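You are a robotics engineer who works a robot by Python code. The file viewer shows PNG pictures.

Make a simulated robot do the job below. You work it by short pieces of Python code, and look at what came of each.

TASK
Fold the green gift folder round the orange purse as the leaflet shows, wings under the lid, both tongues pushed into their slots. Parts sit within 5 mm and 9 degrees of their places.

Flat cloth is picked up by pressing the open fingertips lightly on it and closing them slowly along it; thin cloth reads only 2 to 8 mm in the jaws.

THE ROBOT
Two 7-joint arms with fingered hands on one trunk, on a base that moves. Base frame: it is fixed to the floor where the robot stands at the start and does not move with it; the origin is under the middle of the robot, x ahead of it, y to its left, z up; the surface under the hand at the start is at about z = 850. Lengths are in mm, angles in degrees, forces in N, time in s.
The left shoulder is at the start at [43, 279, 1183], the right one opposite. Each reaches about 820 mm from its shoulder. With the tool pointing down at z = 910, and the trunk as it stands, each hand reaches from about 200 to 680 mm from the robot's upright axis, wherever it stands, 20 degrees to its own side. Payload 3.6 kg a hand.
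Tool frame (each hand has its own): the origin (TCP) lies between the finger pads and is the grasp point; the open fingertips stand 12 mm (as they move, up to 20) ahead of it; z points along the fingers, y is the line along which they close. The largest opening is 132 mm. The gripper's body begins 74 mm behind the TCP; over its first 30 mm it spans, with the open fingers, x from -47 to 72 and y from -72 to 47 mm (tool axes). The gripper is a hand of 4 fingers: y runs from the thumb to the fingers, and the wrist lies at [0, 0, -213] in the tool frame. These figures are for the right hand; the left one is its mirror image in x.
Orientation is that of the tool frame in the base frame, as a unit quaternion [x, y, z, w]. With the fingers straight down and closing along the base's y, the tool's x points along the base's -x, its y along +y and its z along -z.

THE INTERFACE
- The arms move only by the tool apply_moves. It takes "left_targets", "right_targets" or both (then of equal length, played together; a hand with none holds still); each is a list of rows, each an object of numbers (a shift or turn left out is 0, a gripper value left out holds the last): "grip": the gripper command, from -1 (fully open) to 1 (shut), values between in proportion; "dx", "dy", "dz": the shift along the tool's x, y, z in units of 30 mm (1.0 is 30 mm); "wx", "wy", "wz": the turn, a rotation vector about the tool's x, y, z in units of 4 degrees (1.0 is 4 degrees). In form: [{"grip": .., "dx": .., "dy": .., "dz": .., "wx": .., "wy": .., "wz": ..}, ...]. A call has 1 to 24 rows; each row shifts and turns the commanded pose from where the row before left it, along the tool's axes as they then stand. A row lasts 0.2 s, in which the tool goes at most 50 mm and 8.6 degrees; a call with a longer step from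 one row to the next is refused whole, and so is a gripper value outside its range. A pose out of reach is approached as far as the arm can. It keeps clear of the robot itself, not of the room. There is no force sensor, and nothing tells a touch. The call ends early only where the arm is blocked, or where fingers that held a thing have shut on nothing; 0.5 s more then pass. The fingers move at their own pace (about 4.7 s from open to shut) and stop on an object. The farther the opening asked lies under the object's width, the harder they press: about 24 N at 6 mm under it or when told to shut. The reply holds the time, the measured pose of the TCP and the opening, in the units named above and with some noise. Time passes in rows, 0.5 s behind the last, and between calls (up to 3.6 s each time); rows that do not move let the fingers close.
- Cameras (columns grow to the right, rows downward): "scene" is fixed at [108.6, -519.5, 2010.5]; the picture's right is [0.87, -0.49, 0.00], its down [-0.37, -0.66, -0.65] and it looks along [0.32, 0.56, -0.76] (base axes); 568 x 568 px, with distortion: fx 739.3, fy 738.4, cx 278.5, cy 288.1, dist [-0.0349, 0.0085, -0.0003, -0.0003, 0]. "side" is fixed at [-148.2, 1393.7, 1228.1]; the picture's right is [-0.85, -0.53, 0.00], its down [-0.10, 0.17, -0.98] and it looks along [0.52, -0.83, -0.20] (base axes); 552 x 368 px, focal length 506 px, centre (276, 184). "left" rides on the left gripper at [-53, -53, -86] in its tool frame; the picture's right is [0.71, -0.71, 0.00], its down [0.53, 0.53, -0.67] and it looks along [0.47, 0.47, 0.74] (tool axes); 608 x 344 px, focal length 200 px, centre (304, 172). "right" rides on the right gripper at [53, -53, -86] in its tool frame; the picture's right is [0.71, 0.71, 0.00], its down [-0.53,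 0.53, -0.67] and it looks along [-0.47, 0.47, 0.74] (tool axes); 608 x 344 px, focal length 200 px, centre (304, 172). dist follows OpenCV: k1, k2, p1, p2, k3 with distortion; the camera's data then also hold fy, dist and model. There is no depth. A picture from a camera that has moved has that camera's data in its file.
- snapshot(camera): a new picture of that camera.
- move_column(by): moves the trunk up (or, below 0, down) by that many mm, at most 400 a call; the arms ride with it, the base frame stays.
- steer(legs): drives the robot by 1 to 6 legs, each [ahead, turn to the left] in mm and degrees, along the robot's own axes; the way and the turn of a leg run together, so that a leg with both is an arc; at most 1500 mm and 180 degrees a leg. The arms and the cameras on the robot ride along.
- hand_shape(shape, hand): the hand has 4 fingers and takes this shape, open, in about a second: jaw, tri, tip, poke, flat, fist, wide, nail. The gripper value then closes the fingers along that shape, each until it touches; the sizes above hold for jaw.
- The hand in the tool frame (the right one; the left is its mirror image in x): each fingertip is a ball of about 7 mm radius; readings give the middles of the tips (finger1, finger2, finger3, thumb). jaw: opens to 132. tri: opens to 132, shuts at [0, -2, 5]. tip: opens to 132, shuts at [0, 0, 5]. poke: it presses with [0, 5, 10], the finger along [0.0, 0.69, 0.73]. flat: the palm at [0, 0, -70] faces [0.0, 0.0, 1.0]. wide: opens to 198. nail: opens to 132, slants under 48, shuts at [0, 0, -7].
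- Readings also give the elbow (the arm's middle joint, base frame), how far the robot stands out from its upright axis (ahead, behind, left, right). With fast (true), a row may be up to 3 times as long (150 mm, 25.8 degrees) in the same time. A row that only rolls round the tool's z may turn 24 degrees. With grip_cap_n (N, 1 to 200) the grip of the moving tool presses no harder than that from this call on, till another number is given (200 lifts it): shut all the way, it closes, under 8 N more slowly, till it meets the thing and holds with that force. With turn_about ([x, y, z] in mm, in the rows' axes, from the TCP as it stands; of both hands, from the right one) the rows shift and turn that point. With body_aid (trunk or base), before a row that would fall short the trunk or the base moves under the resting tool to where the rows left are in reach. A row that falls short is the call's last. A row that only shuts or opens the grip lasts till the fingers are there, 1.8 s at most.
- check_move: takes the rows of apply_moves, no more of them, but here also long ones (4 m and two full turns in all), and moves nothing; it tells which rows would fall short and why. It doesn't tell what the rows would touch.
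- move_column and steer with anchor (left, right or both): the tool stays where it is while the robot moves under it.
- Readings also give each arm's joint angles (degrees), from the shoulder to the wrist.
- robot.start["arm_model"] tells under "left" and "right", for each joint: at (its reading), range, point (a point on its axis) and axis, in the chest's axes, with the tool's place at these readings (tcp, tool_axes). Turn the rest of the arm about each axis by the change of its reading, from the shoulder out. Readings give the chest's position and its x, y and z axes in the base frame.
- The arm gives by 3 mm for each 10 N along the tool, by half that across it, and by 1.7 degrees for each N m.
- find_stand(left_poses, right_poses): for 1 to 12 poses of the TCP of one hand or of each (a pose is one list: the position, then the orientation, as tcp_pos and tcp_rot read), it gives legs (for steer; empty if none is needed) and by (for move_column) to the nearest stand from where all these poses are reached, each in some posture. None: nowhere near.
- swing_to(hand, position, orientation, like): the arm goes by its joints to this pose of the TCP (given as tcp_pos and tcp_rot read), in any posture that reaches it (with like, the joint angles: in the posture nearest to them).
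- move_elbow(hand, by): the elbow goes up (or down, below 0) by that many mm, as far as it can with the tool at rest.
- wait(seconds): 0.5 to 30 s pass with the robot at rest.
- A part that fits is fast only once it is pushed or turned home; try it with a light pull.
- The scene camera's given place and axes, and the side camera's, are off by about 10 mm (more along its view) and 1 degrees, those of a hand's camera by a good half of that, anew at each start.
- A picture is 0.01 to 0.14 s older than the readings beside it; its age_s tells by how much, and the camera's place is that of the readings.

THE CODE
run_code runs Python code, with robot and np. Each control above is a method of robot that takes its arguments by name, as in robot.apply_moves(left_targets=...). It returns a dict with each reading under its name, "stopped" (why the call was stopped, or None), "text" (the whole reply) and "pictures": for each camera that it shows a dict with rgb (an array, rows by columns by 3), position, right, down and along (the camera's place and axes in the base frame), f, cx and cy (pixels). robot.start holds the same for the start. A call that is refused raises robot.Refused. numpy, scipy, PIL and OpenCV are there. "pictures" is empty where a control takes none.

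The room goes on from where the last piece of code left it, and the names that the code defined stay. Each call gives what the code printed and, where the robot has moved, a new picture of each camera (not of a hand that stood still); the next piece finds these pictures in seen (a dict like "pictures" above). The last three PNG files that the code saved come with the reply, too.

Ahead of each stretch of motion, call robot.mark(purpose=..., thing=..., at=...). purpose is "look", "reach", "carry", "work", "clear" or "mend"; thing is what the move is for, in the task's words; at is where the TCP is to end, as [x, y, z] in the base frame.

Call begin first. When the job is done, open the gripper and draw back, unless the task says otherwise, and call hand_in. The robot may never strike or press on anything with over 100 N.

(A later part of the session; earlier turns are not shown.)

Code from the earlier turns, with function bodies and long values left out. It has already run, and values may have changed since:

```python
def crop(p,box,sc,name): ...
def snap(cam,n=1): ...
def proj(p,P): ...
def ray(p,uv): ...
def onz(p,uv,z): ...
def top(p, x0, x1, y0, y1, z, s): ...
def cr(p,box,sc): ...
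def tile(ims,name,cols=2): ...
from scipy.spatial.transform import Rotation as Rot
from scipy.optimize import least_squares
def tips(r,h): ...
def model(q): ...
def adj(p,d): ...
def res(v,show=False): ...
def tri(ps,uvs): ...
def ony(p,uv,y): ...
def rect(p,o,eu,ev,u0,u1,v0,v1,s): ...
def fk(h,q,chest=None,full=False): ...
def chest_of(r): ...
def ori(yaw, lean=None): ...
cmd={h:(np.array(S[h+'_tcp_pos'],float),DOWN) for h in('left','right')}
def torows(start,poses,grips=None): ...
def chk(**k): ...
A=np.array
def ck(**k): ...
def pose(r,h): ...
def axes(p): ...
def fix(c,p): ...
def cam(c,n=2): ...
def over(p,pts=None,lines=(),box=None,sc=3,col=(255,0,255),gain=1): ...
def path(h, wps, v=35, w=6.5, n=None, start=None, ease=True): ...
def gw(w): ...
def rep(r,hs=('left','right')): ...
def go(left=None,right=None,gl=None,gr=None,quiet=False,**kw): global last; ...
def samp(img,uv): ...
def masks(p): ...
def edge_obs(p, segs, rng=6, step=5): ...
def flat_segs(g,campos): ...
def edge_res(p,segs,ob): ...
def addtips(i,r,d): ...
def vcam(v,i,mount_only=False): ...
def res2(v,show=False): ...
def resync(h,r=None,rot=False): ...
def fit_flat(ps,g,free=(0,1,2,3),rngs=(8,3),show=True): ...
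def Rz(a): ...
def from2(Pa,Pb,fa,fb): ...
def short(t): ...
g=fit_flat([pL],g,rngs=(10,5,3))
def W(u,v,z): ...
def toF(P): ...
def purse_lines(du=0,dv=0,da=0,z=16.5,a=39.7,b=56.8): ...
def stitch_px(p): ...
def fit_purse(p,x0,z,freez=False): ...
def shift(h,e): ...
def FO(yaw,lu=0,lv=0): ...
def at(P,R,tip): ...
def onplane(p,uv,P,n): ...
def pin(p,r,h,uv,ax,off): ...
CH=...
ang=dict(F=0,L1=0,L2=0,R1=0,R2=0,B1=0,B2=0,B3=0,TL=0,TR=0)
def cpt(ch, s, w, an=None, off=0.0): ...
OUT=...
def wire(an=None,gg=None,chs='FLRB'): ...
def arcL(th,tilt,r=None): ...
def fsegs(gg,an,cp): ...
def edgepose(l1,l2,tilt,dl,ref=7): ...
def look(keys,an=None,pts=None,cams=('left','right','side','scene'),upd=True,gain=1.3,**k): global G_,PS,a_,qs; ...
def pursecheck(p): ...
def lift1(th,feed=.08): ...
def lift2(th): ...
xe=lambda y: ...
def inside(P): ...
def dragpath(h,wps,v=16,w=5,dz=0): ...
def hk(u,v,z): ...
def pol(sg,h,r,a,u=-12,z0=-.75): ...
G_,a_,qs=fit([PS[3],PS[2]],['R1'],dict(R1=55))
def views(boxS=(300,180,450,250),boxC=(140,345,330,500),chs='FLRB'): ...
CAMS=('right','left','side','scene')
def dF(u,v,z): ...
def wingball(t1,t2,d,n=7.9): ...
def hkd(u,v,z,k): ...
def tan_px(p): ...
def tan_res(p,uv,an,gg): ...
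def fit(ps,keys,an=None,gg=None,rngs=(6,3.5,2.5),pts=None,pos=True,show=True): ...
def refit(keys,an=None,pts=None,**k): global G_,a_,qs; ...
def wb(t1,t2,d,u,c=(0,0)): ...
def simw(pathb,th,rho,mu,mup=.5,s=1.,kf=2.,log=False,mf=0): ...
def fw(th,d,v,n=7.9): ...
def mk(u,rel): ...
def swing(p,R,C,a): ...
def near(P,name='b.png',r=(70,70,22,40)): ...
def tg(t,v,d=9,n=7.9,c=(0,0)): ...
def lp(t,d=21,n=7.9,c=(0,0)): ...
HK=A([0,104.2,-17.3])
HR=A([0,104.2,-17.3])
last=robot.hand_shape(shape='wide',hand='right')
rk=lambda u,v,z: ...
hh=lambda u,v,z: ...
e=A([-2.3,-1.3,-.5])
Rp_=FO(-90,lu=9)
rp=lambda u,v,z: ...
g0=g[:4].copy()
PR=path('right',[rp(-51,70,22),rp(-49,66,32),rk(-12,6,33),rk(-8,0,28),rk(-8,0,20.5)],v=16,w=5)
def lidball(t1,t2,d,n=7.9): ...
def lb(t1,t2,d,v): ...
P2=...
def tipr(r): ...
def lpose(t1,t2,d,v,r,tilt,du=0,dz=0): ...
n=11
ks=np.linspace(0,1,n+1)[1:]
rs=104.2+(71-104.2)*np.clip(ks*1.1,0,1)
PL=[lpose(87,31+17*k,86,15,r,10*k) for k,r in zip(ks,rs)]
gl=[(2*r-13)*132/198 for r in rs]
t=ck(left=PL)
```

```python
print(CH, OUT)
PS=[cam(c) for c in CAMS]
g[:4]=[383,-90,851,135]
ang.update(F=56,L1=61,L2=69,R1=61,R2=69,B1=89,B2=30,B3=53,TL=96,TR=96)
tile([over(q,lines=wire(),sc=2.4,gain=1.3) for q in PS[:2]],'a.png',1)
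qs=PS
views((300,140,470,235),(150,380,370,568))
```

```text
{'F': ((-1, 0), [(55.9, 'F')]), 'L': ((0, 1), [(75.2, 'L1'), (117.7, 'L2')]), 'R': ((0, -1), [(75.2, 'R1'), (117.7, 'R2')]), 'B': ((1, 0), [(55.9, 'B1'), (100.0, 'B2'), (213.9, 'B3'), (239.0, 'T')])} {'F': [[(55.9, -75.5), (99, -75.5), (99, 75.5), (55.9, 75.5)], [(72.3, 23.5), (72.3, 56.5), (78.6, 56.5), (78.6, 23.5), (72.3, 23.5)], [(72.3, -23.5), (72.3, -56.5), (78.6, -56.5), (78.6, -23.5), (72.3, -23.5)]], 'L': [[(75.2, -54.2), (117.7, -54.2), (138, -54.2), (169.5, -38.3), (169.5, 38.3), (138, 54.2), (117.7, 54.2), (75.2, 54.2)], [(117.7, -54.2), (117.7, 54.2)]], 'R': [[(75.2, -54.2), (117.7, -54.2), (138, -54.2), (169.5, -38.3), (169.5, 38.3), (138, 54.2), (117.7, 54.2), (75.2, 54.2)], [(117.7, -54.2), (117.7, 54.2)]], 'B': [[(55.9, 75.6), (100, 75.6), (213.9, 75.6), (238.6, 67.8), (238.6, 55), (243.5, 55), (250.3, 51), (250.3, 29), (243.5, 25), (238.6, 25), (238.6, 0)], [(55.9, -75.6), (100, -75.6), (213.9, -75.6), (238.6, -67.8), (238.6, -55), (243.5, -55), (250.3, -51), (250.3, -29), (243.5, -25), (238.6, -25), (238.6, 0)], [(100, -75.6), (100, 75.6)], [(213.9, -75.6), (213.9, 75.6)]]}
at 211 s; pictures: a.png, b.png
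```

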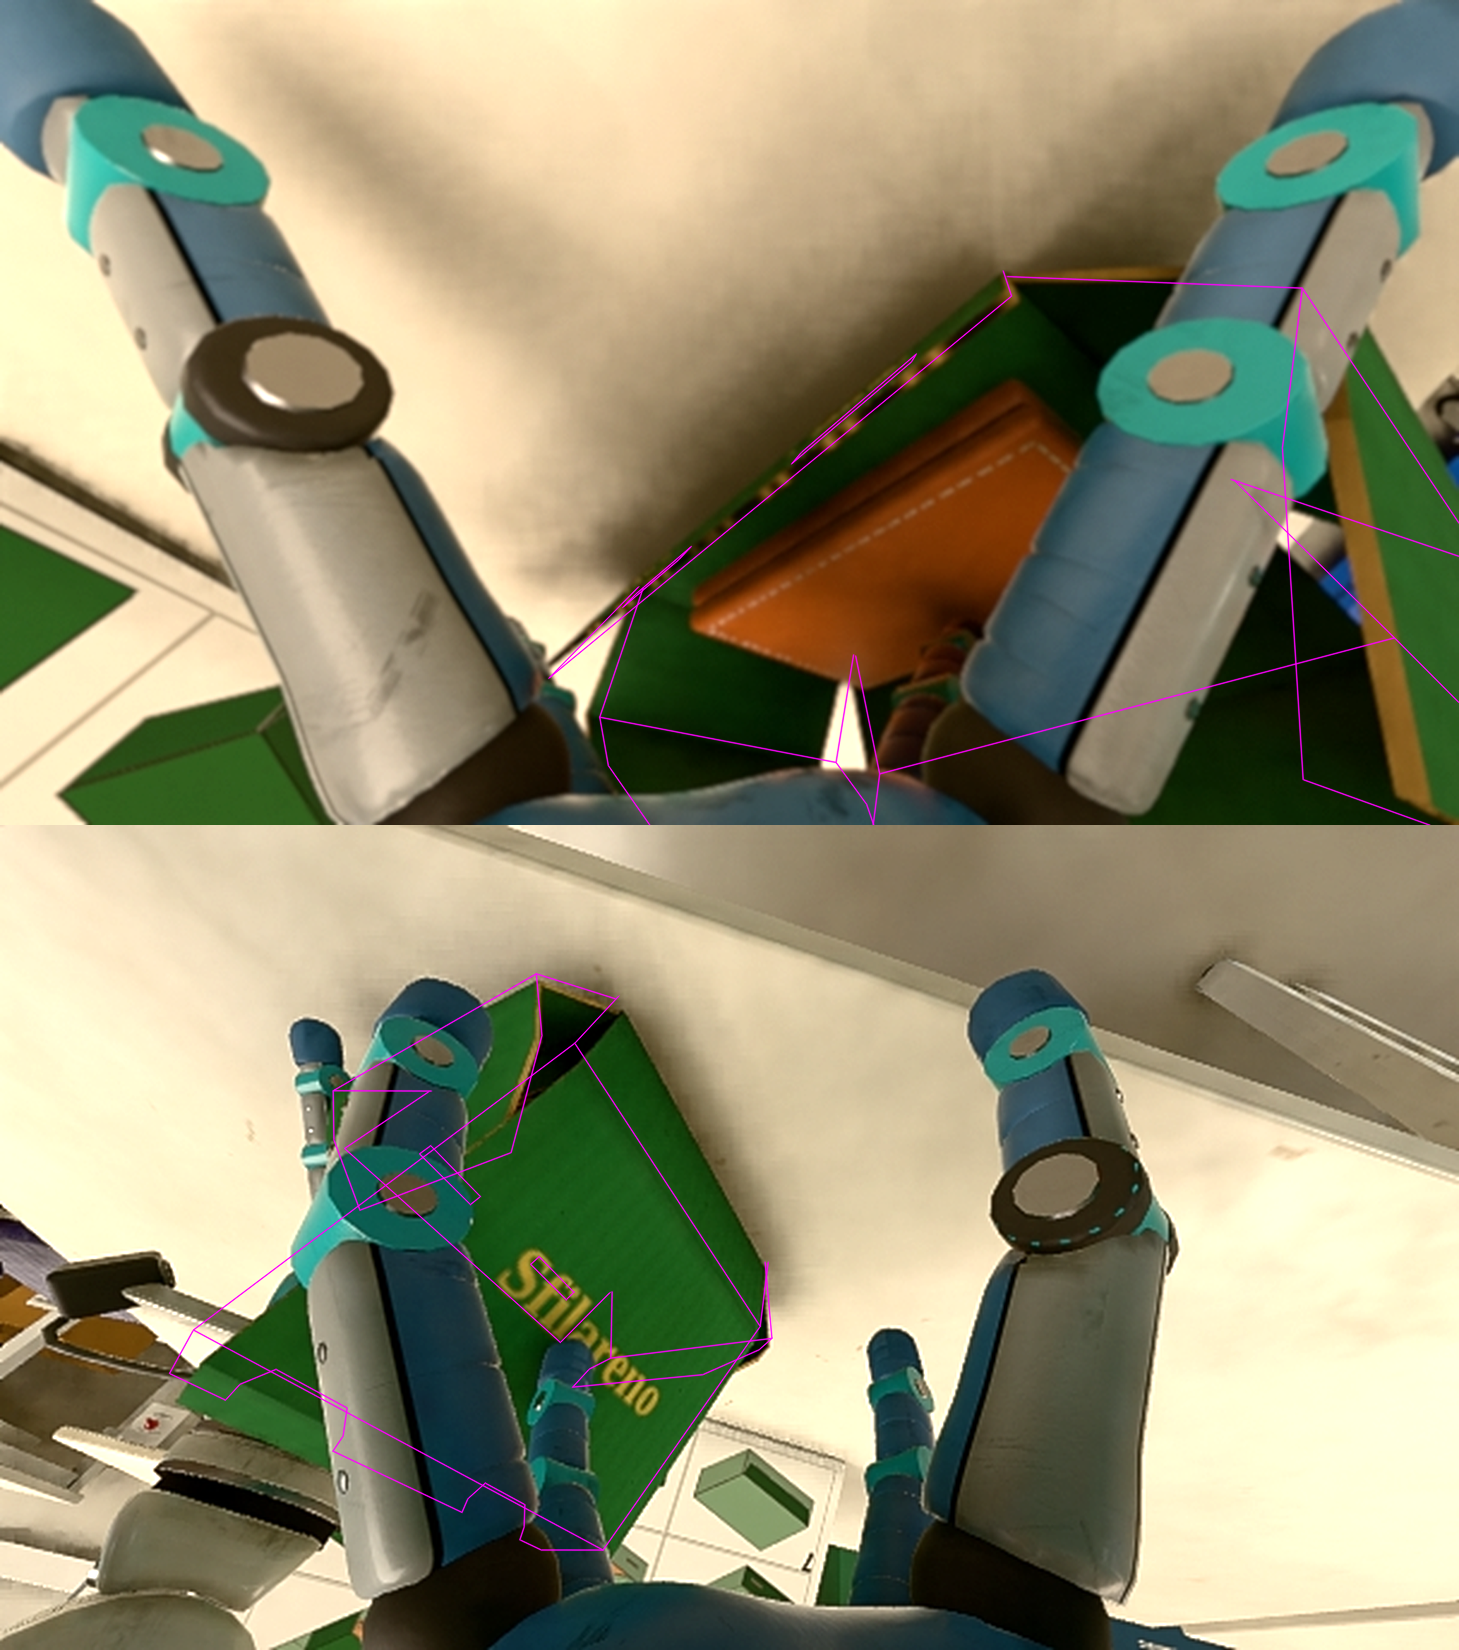

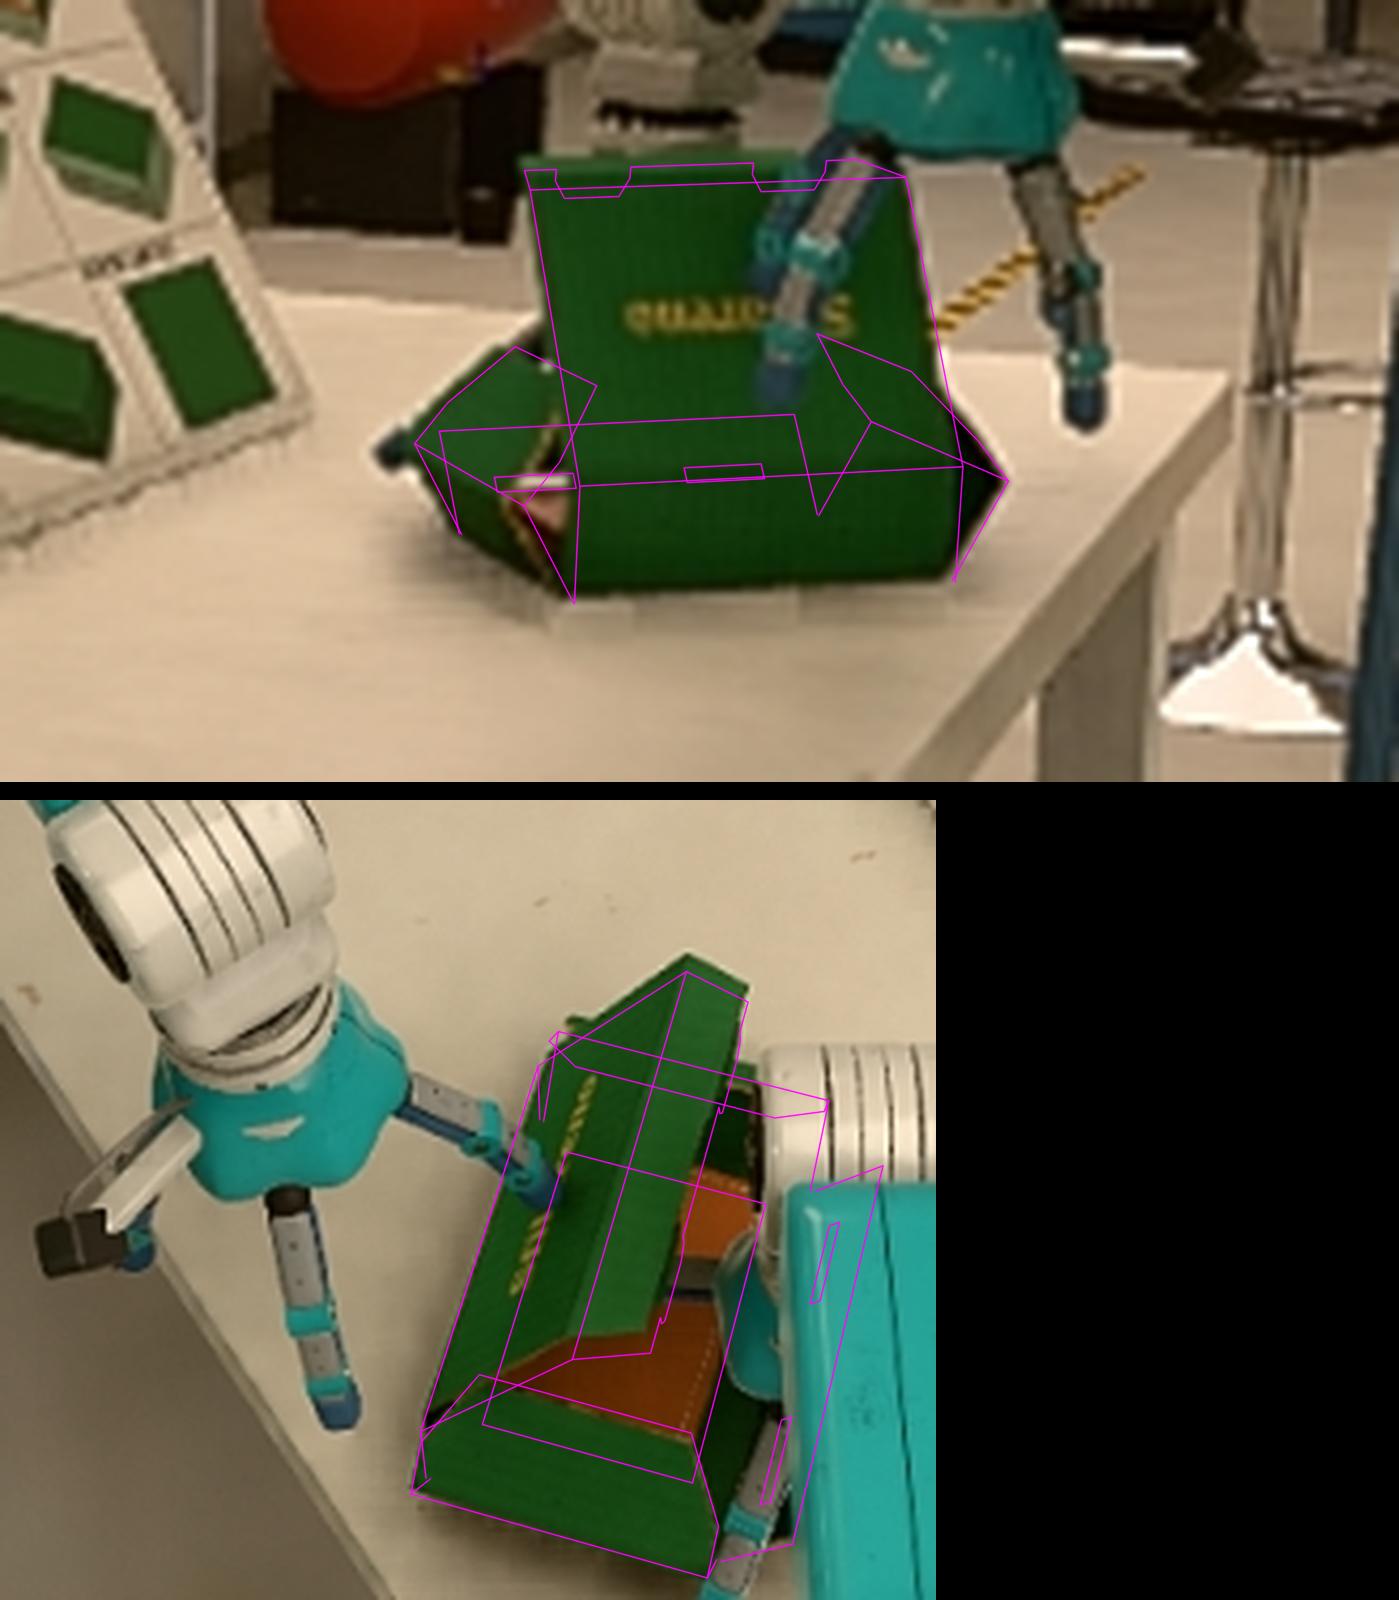

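```python
KEYS=['F','L1','L2','R1','R2','B1','B2','B3']
refit(KEYS,dict(B1=89,B2=26),pts=[(1,'B',55.9,75.6,(625/2.4,189/2.4)),(0,'F',55.9,75.5,(1018/2.4,287/2.4))])
refit(KEYS)
views((300,140,470,235),(150,380,370,568))
pursecheck(qs[0]); pursecheck(qs[3])
```

```text
fit [384.6 -88.5 853.9 133.1] {'F': '51.8+-0.3', 'L1': '57.2+-1.1', 'L2': '74.0+-1.9', 'R1': '54.7+-1.1', 'R2': '75.4+-1.4', 'B1': '89.0+-0.9', 'B2': '27.8+-1.2', 'B3': '48.8+-1.8'} n [14, 19, 18, 14] [140, 136, 0, 0] med 0.71 cam [-1.5  1.  -2.1 -0.  -0.1  0.3 -1.2 -0.3 -0.5]
fit [385.5 -89.  853.4 133.7] {'F': '53.7+-0.5', 'L1': '54.7+-0.6', 'L2': '68.6+-0.8', 'R1': '55.9+-1.0', 'R2': '72.8+-1.5', 'B1': '89.2+-1.0', 'B2': '27.6+-1.3', 'B3': '39.9+-1.8'} n [14, 20, 17, 15] [131, 122, 0, 0] med 0.61 cam [-2.4 -0.6  0.2  0.1 -0.1  0.7 -0.6 -0.8 -0.5]
purse [380.3  -87.83 131.41] 58 0.26
purse offset [4.4 3. ] -2.3
purse [380.91 -71.36 149.46] 5 4.79
purse offset [15.9 -8.8] 15.8
at 211 s; pictures: a.png, b.png
```

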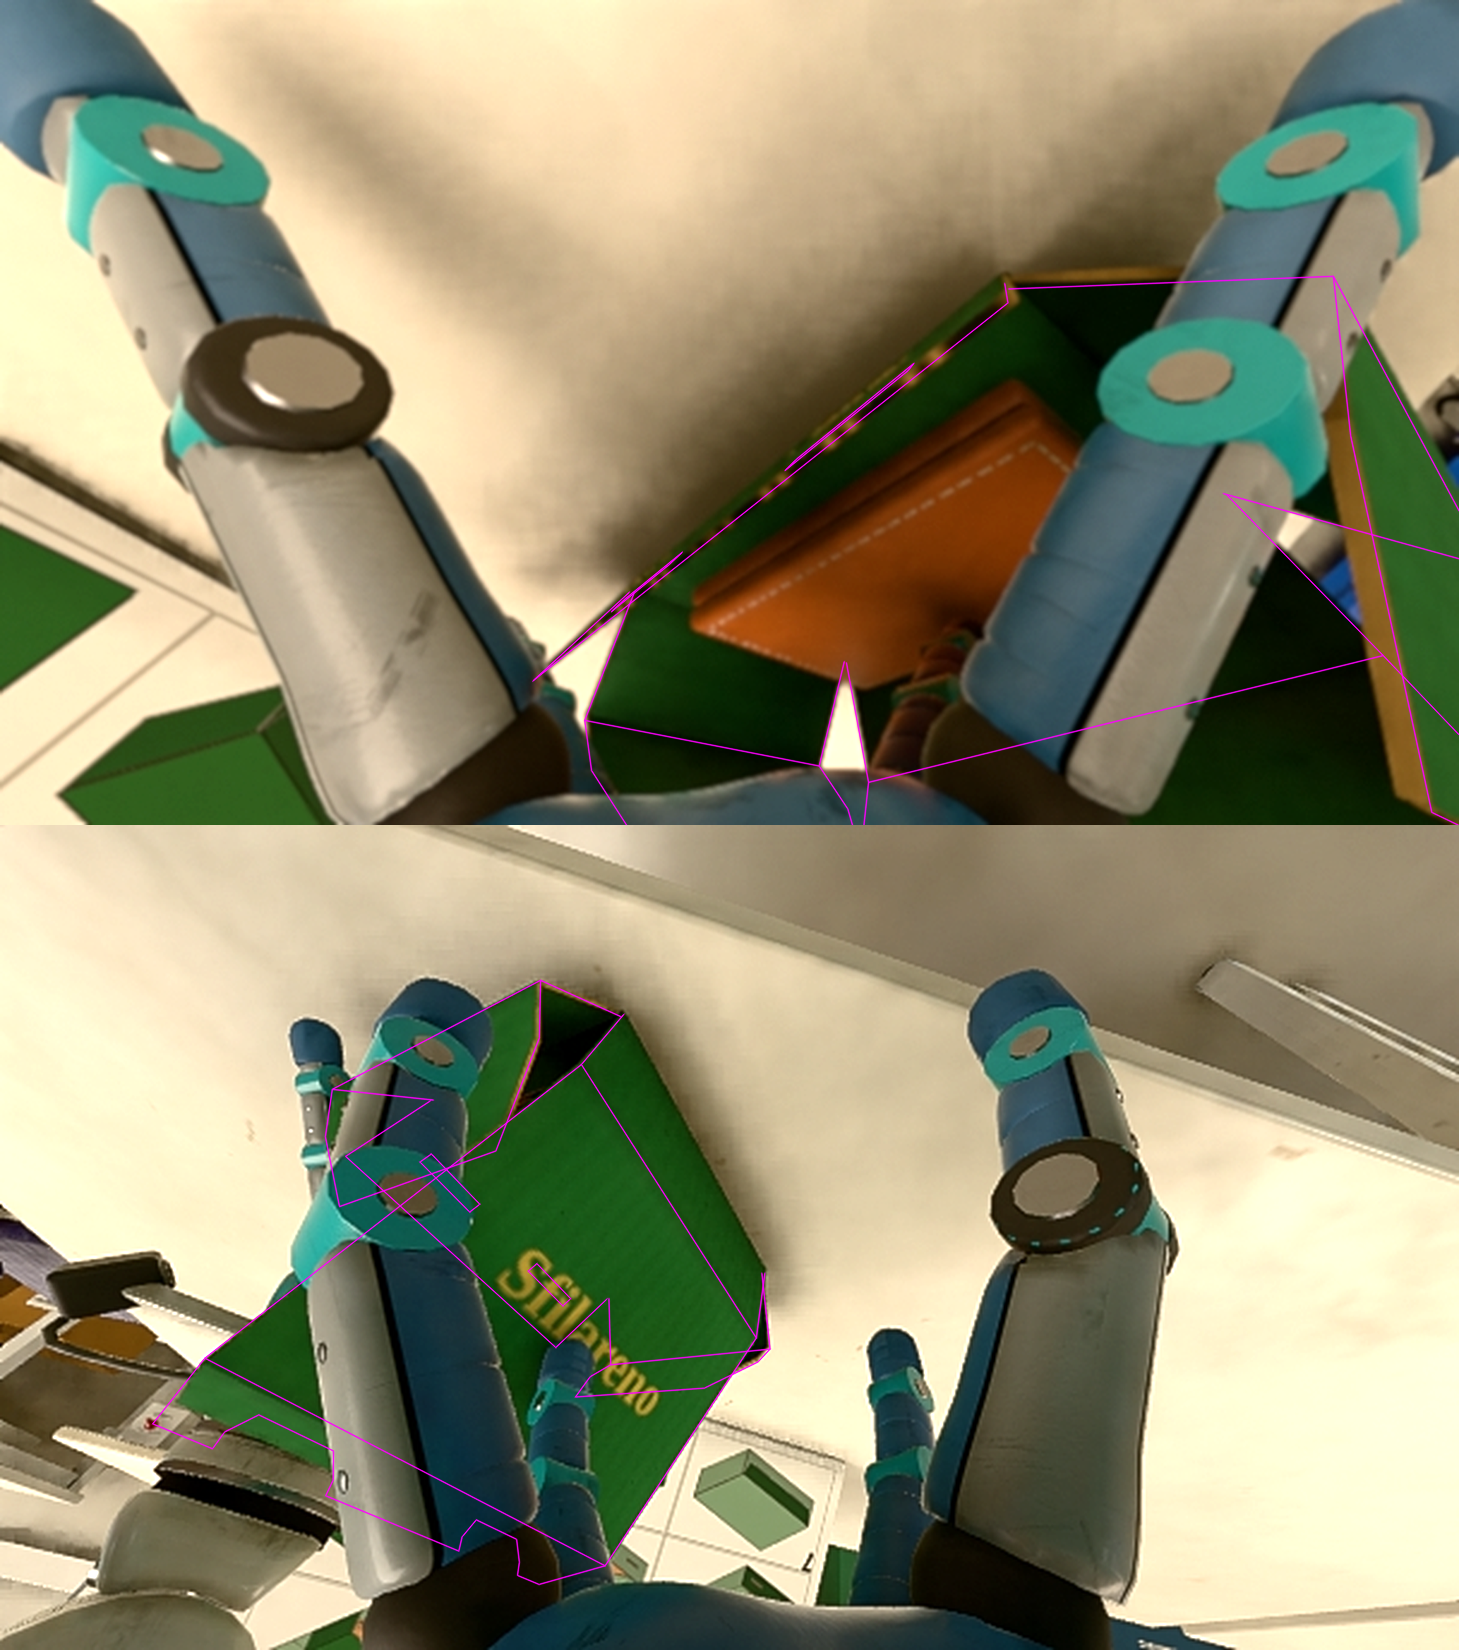

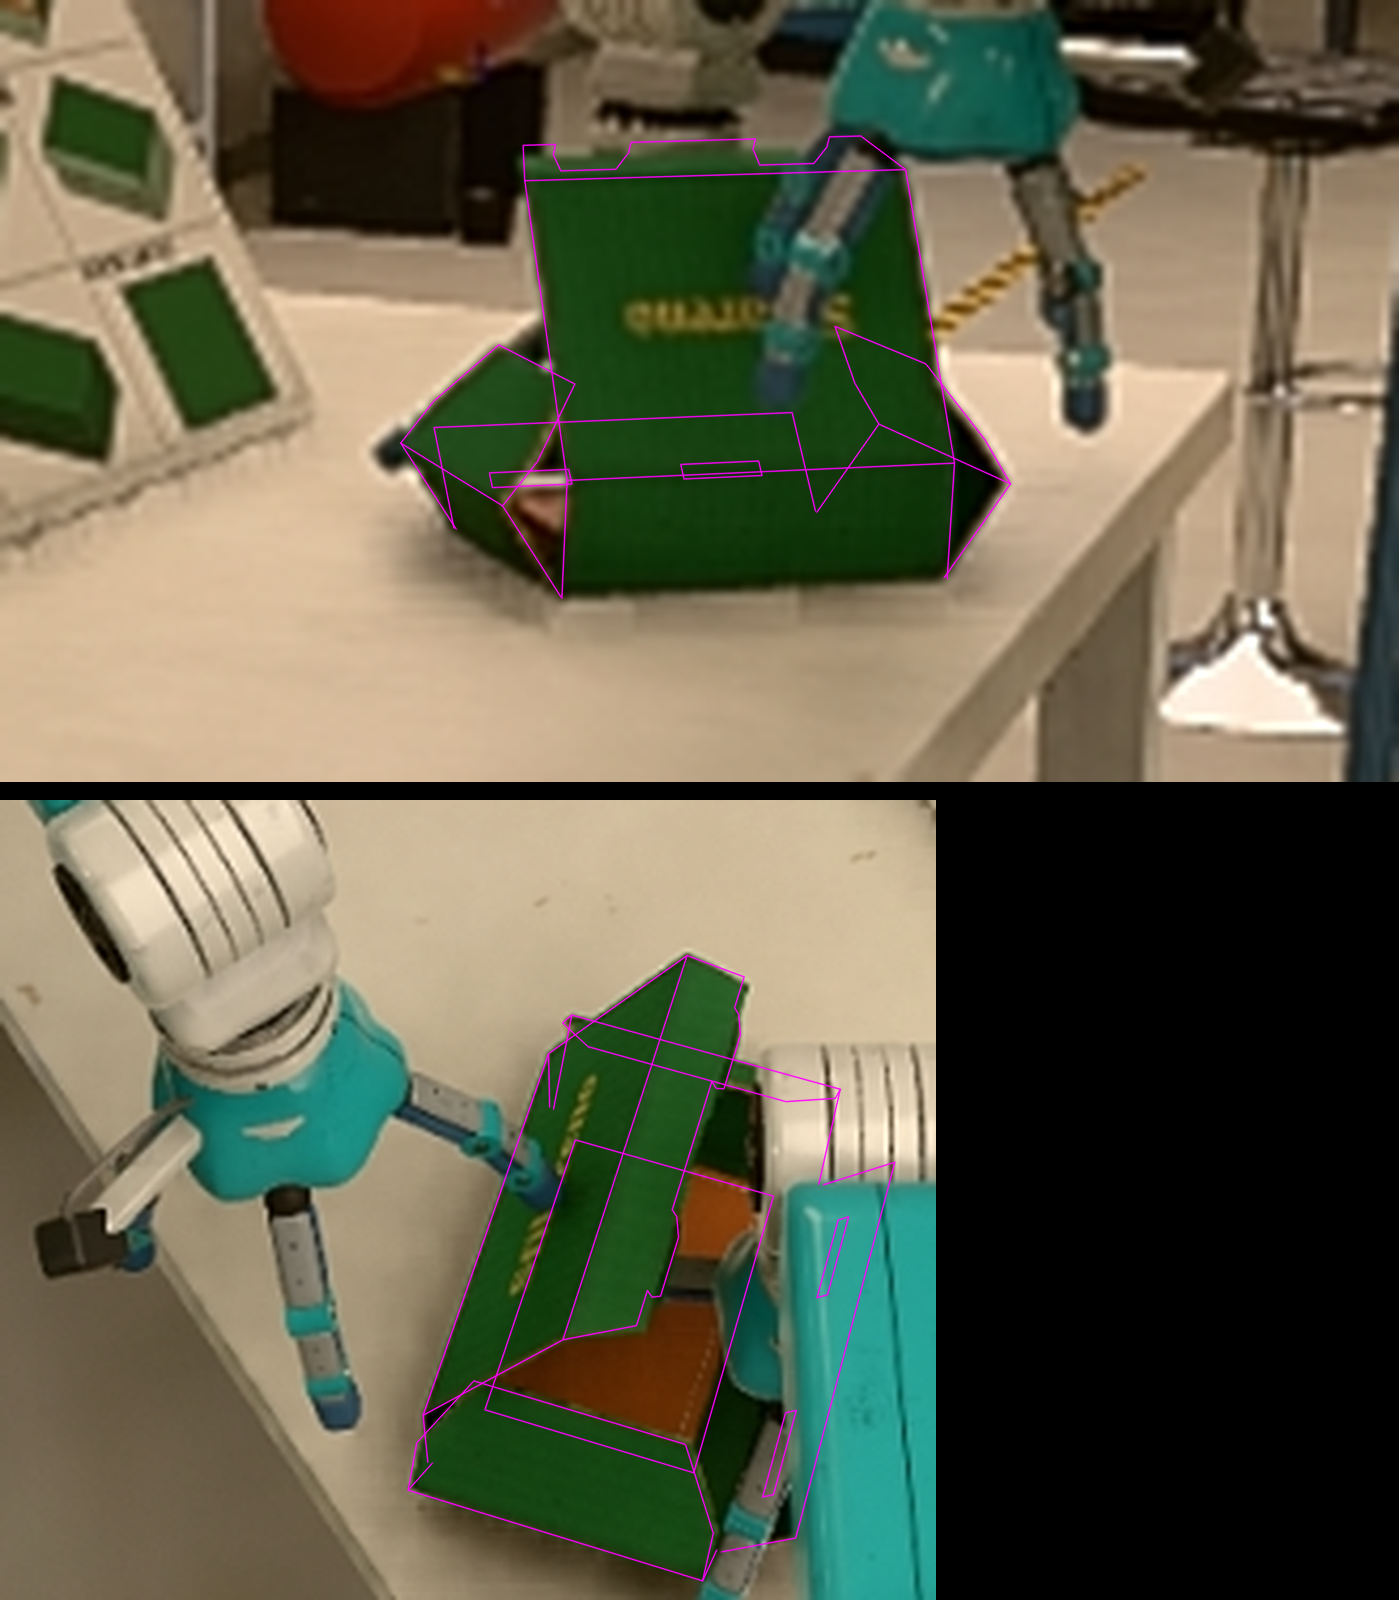

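```python
Q=dict(zip(CAMS,qs))
tile([over(Q['left'],box=(170,40,300,150),sc=6,gain=1.6),over(Q['left'],box=(270,160,350,240),sc=8,gain=1.6),over(Q['side'],box=(335,160,395,220),sc=12,gain=1.8),over(Q['side'],box=(390,160,450,220),sc=12,gain=1.8)],'a.png',2)
```

```text
at 211 s; pictures: a.png
```

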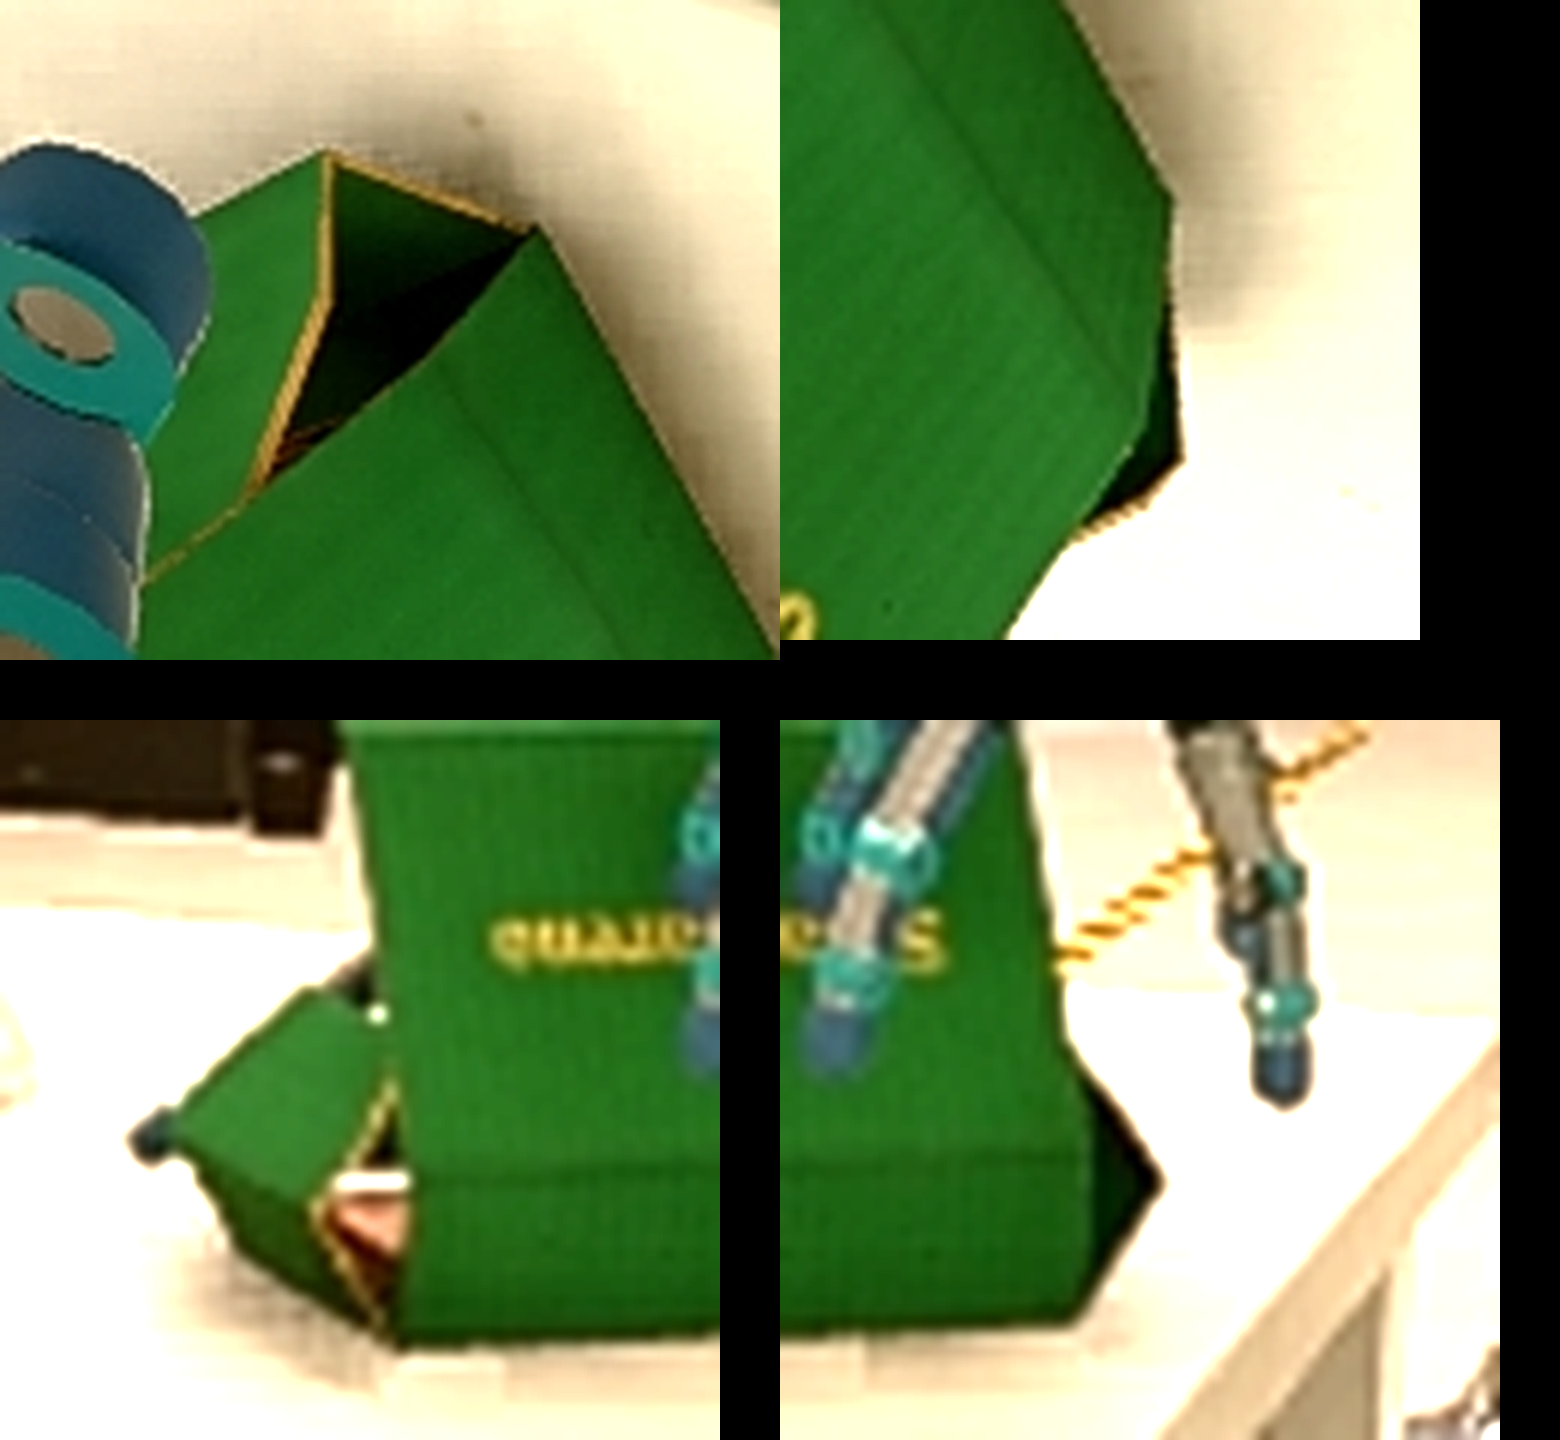

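```python
def fit2(ps,keys,an=None,pts=None,rngs=(3,2),tilt=2.,show=True):
    # folder fixed in height; every camera may shift; the folder may tilt (done by moving the cameras the other way)
    an={**ang,**(an or {})}; g0=np.array(g[:4]); g0[2]=851; nk=len(keys)
    x=np.r_[g0,[an[k] for k in keys],0,0,np.zeros(3*len(ps))]; xa=x[4:4+nk].copy()
    TP=[tan_px(p) if p['f']<300 else np.zeros((0,2)) for p in ps]
    def un(x):
        rv=-Rz(x[3]).apply([x[4+nk],x[5+nk],0]); Rt=Rot.from_rotvec(np.radians(rv))
        qs=[adj(p,np.r_[x[6+nk+3*i:][:3]+Rt.apply(p['position']-x[:3])+x[:3]-p['position'],rv]) for i,p in enumerate(ps)]
        return x[:4],{**an,**dict(zip(keys,x[4:]))},qs
    for rng in (((0,) if pts else ())+tuple(rngs)):
        G_,a_,qs=un(x); E=[edge_obs(q,fsegs(G_,a_,q['position']),rng=rng*(1 if q['f']<300 else .5)+.5) if rng else [] for q in qs]
        TT=[t[tan_res(q,t,a_,G_)<rng*1.3] if len(t) else t for q,t in zip(qs,TP)]; TT=[t[::max(1,len(t)//60)] for t in TT]
        rob=(lambda r:np.sign(r)*np.sqrt(np.log1p(r*r))) if rng<3 else (lambda r:np.sign(r)*np.sqrt(2*(np.sqrt(1+r*r)-1)))
        def pr(x):
            G_,a_,qs=un(x); return [(proj(qs[i],G_[:3]+Rz(G_[3]).apply(cpt(c,s,w,a_)))[0]-uv) for i,c,s,w,uv in pts or []]
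        def f(x):
            G_,a_,qs=un(x); r=[rob(edge_res(q,fsegs(G_,a_,q['position']),e)/.5) for q,e in zip(qs,E) if e]
            r+=[rob(tan_res(q,t,a_,G_)/1.5) for q,t in zip(qs,TT) if len(t)]+[p/.5 for p in pr(x)]
            return np.concatenate(r+[x[6+nk:]/1.0,x[4+nk:6+nk]/tilt,(x[:4]-g0)/[6,6,tilt*.7,3],(x[4:4+nk]-xa)/15])
        s=least_squares(f,x,max_nfev=20); x=s.x
    G_,a_,qs=un(x); sd=np.sqrt(np.diag(np.linalg.pinv(s.jac.T@s.jac)))
    if show: print('fit2',G_.round(1),{k:'%.1f+-%.1f'%(a_[k],e) for k,e in zip(keys,sd[4:])},'roll,pitch',x[4+nk:6+nk].round(1),'n',[len(e) for e in E],'cam',x[6+nk:].round(1),'\n ptres',np.round(pr(x),1).tolist())
    return G_,a_,qs
pts=[(1,'B',55.9,75.6,(170+540/6,40+228/6)),(1,'L',117.7,54.2,(170+329/6,40+155/6)),(1,'L',138,54.2,(170+325/6,40+302/6)),(1,'B',100,75.6,(170+425/6,40+360/6)),
(1,'B',55.9,-75.6,(270+(1170-780)/8,160+200/8)),(1,'R',117.7,54.2,(270+(1183-780)/8,160+460/8)),(1,'B',100,-75.6,(270+(1141-780)/8,160+428/8)),
(2,'L',117.7,54.2,(335+318/12,160+(1210-720)/12)),(2,'R',117.7,54.2,(390+(1165-780)/12,160+(1185-720)/12)),(2,'L',117.7,-54.2,(335+172/12,160+(1132-720)/12)),(2,'L',169.5,-38.3,(335+308/12,160+(988-720)/12)),
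(0,'F',55.9,75.5,(1018/2.4,287/2.4)),(0,'R',117.7,-54.2,(589/2.4,720/2.4))]
for tl in(.05,2):
    G_,a_,qs=fit2(PS,KEYS,dict(B3=52,F=56),pts,tilt=tl); g[:4]=G_; pursecheck(qs[0])
ang.update(a_)
tile([over(q,lines=wire(),sc=2.4,gain=1.3) for q in qs[:2]],'a.png',1)
```

```text
fit2 [403.7 -88.  851.  134.9] {'F': '54.6+-0.3', 'L1': '65.9+-0.4', 'L2': '69.3+-1.3', 'R1': '120.1+-0.6', 'R2': '72.1+-1.5', 'B1': '91.7+-0.5', 'B2': '30.2+-0.8', 'B3': '52.8+-1.3'} roll,pitch [ 0.1 -0.1] n [3, 14, 3, 1] cam [ 12.   10.3 -16.   24.1  -2.  -11.1 -36.5  -7.8   6.5   0.   -0.5  -0.2] 
 ptres [[-1.2, -4.1], [-0.6, 4.7], [4.7, 9.0], [-3.7, -3.2], [4.2, 2.9], [-9.1, -17.1], [3.0, 3.4], [40.5, -2.5], [-64.6, 2.6], [37.5, -3.1], [18.3, -0.6], [-7.3, -4.2], [10.3, 6.4]]
purse [ 385.47 -108.32  131.58] 58 0.21
purse offset [-1.5 27.3] -3.4
fit2 [401.8 -85.9 858.2 135.3] {'F': '55.4+-0.3', 'L1': '65.3+-0.4', 'L2': '74.9+-1.3', 'R1': '121.0+-0.6', 'R2': '70.3+-1.5', 'B1': '89.7+-0.6', 'B2': '27.7+-0.9', 'B3': '54.1+-1.3'} roll,pitch [ 0.  -5.7] n [3, 13, 3, 7] cam [ 12.   10.8 -14.1  24.4  -2.5   2.2 -36.1  -7.8   8.6   0.   -0.8  -0.3] 
 ptres [[1.1, -5.1], [-2.5, 4.8], [3.6, 10.5], [-4.2, -2.9], [6.9, 3.1], [-9.3, -17.1], [3.8, 4.1], [40.8, -5.1], [-64.1, 0.0], [37.6, -2.3], [17.1, 0.7], [-6.2, -3.0], [8.3, 4.9]]
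purse [404.98 -88.35 132.09] 58 0.3
purse offset [-4.  -0.5] -3.2
at 211 s; pictures: a.png
```

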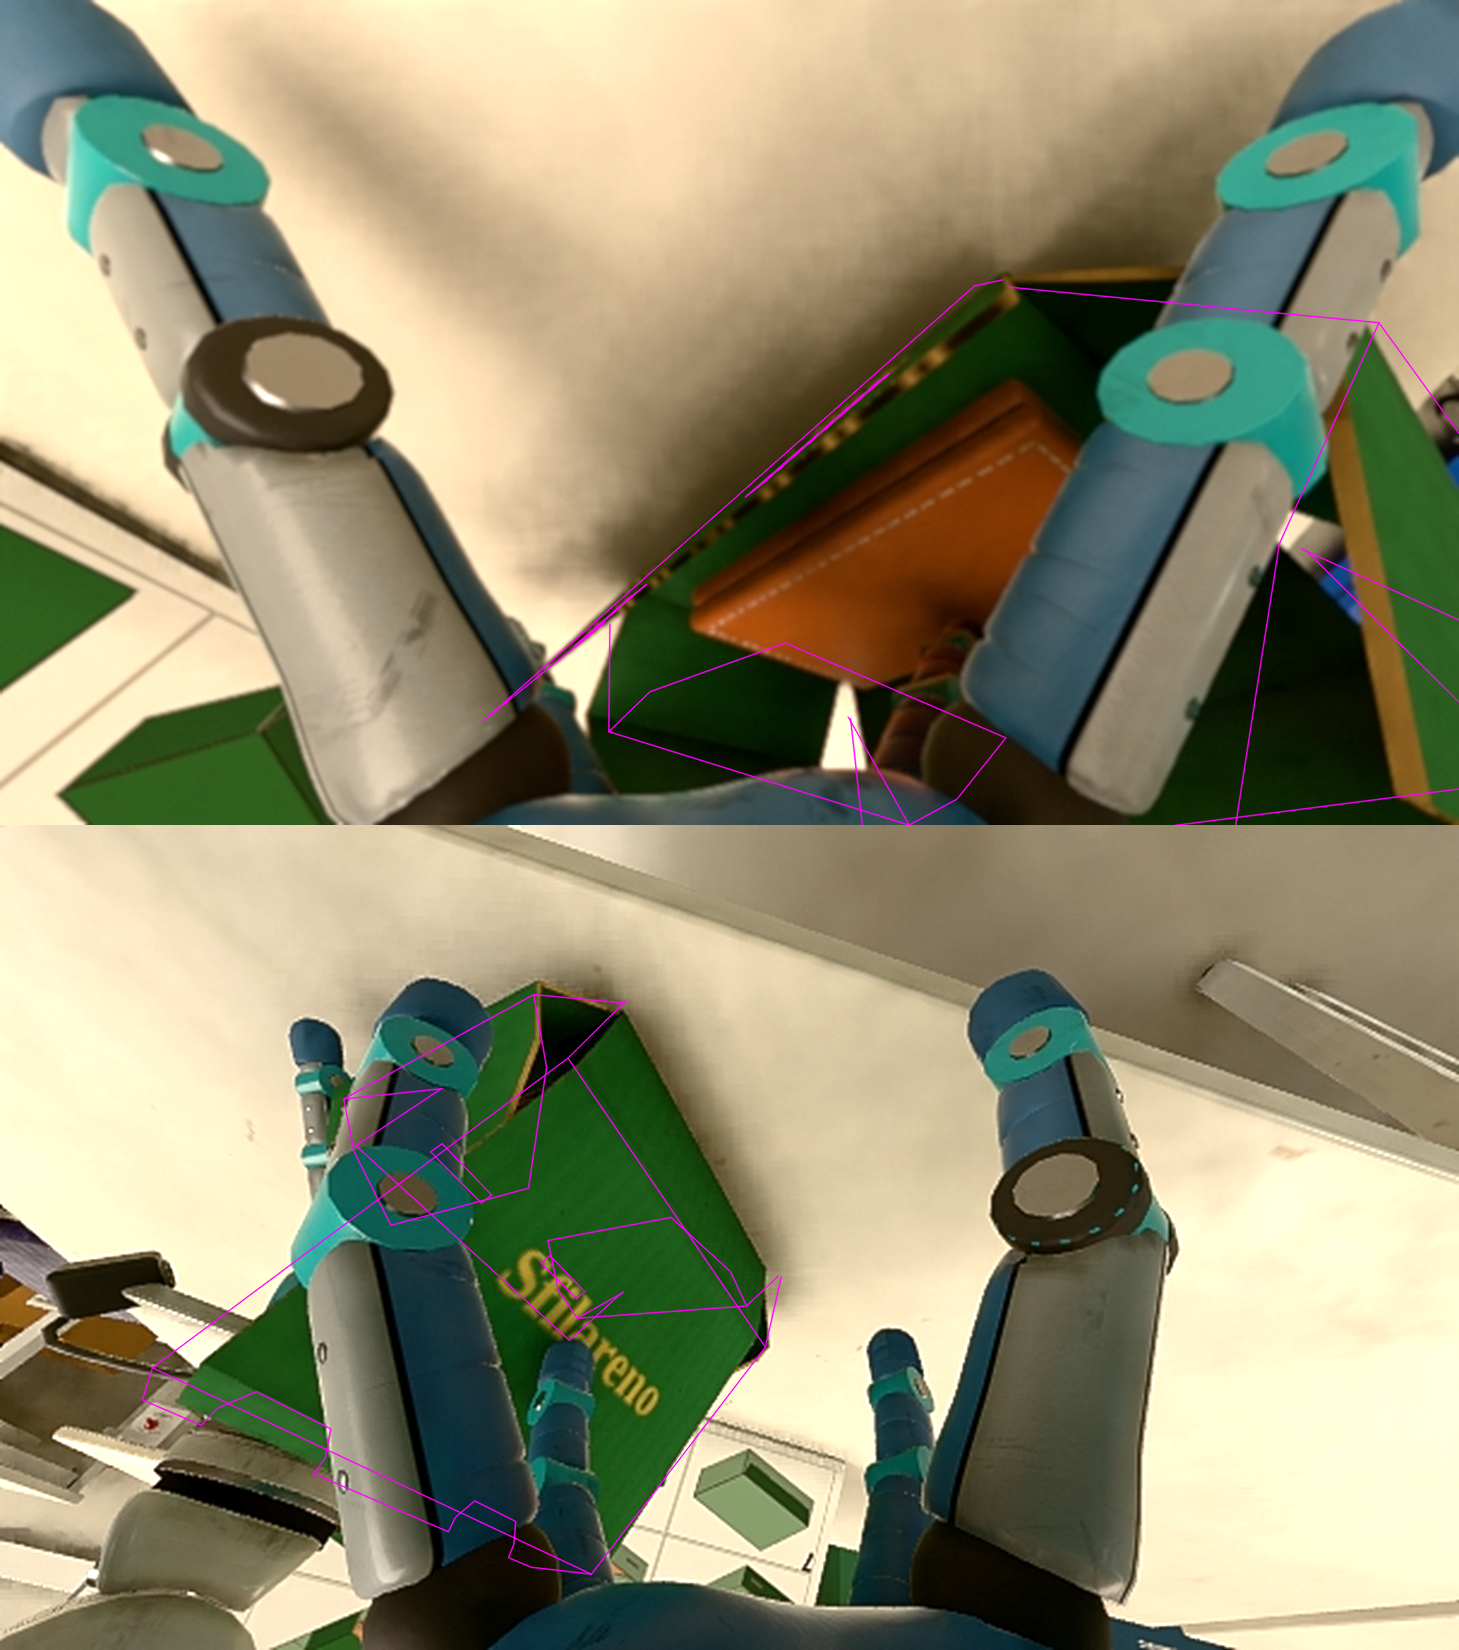

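```python
pts=[(i,({'L':'R','R':'L'}[c] if i==2 else c),s,w,uv) for i,c,s,w,uv in pts]
for tl in(.05,2):
    g[:4]=[384.5,-89,851,134]; ang.update(F=56,L1=57,L2=70,R1=57,R2=70,B1=89,B2=28,B3=52)
    G_,a_,qs=fit2(PS,KEYS,None,pts,tilt=tl); g[:4]=G_; pursecheck(qs[0])
ang.update(a_)
tile([over(q,lines=wire(),sc=2.4,gain=1.3) for q in qs[:2]],'a.png',1)
```

```text
fit2 [385.9 -88.7 851.  133.5] {'F': '55.3+-0.9', 'L1': '56.8+-0.5', 'L2': '66.2+-0.8', 'R1': '54.5+-0.8', 'R2': '74.9+-1.2', 'B1': '89.5+-0.5', 'B2': '26.6+-0.7', 'B3': '54.6+-1.0'} roll,pitch [ 0.1 -0. ] n [14, 18, 18, 13] cam [ 2.  -0.3 -2.7 -1.5  0.5 -2.4  0.7  0.7 -1.1 -1.3 -1.  -0.9] 
 ptres [[-0.4, 0.0], [0.4, 0.1], [0.4, -0.4], [0.6, -0.8], [-0.6, 1.4], [0.2, 0.6], [-0.7, 0.0], [-0.8, 1.0], [0.4, -0.1], [-0.8, -0.2], [-0.1, 0.0], [-1.0, -0.6], [-0.3, -0.2]]
purse [382.22 -88.78 131.52] 58 0.26
purse offset [2.5 2.8] -2.0
fit2 [385.1 -88.7 853.4 133.3] {'F': '55.7+-0.8', 'L1': '56.9+-0.4', 'L2': '65.9+-0.7', 'R1': '57.1+-0.8', 'R2': '71.8+-1.2', 'B1': '89.6+-0.5', 'B2': '27.2+-0.7', 'B3': '57.9+-1.1'} roll,pitch [ 0.8 -0.1] n [14, 20, 20, 15] cam [ 0.5  0.3 -0.7 -0.8  0.5 -0.9  0.3  0.   0.7 -0.1 -0.8 -0.3] 
 ptres [[-0.4, -0.6], [0.0, -0.1], [0.1, 0.1], [0.6, -0.5], [-0.2, 0.9], [0.1, 0.2], [-0.3, -0.2], [-0.4, 0.8], [0.3, -0.7], [-0.4, -0.3], [0.0, -0.3], [-0.6, -0.1], [-1.2, -0.6]]
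purse [381.   -88.69 132.51] 58 0.29
purse offset [2.8 3. ] -0.8
at 211 s; pictures: a.png
```

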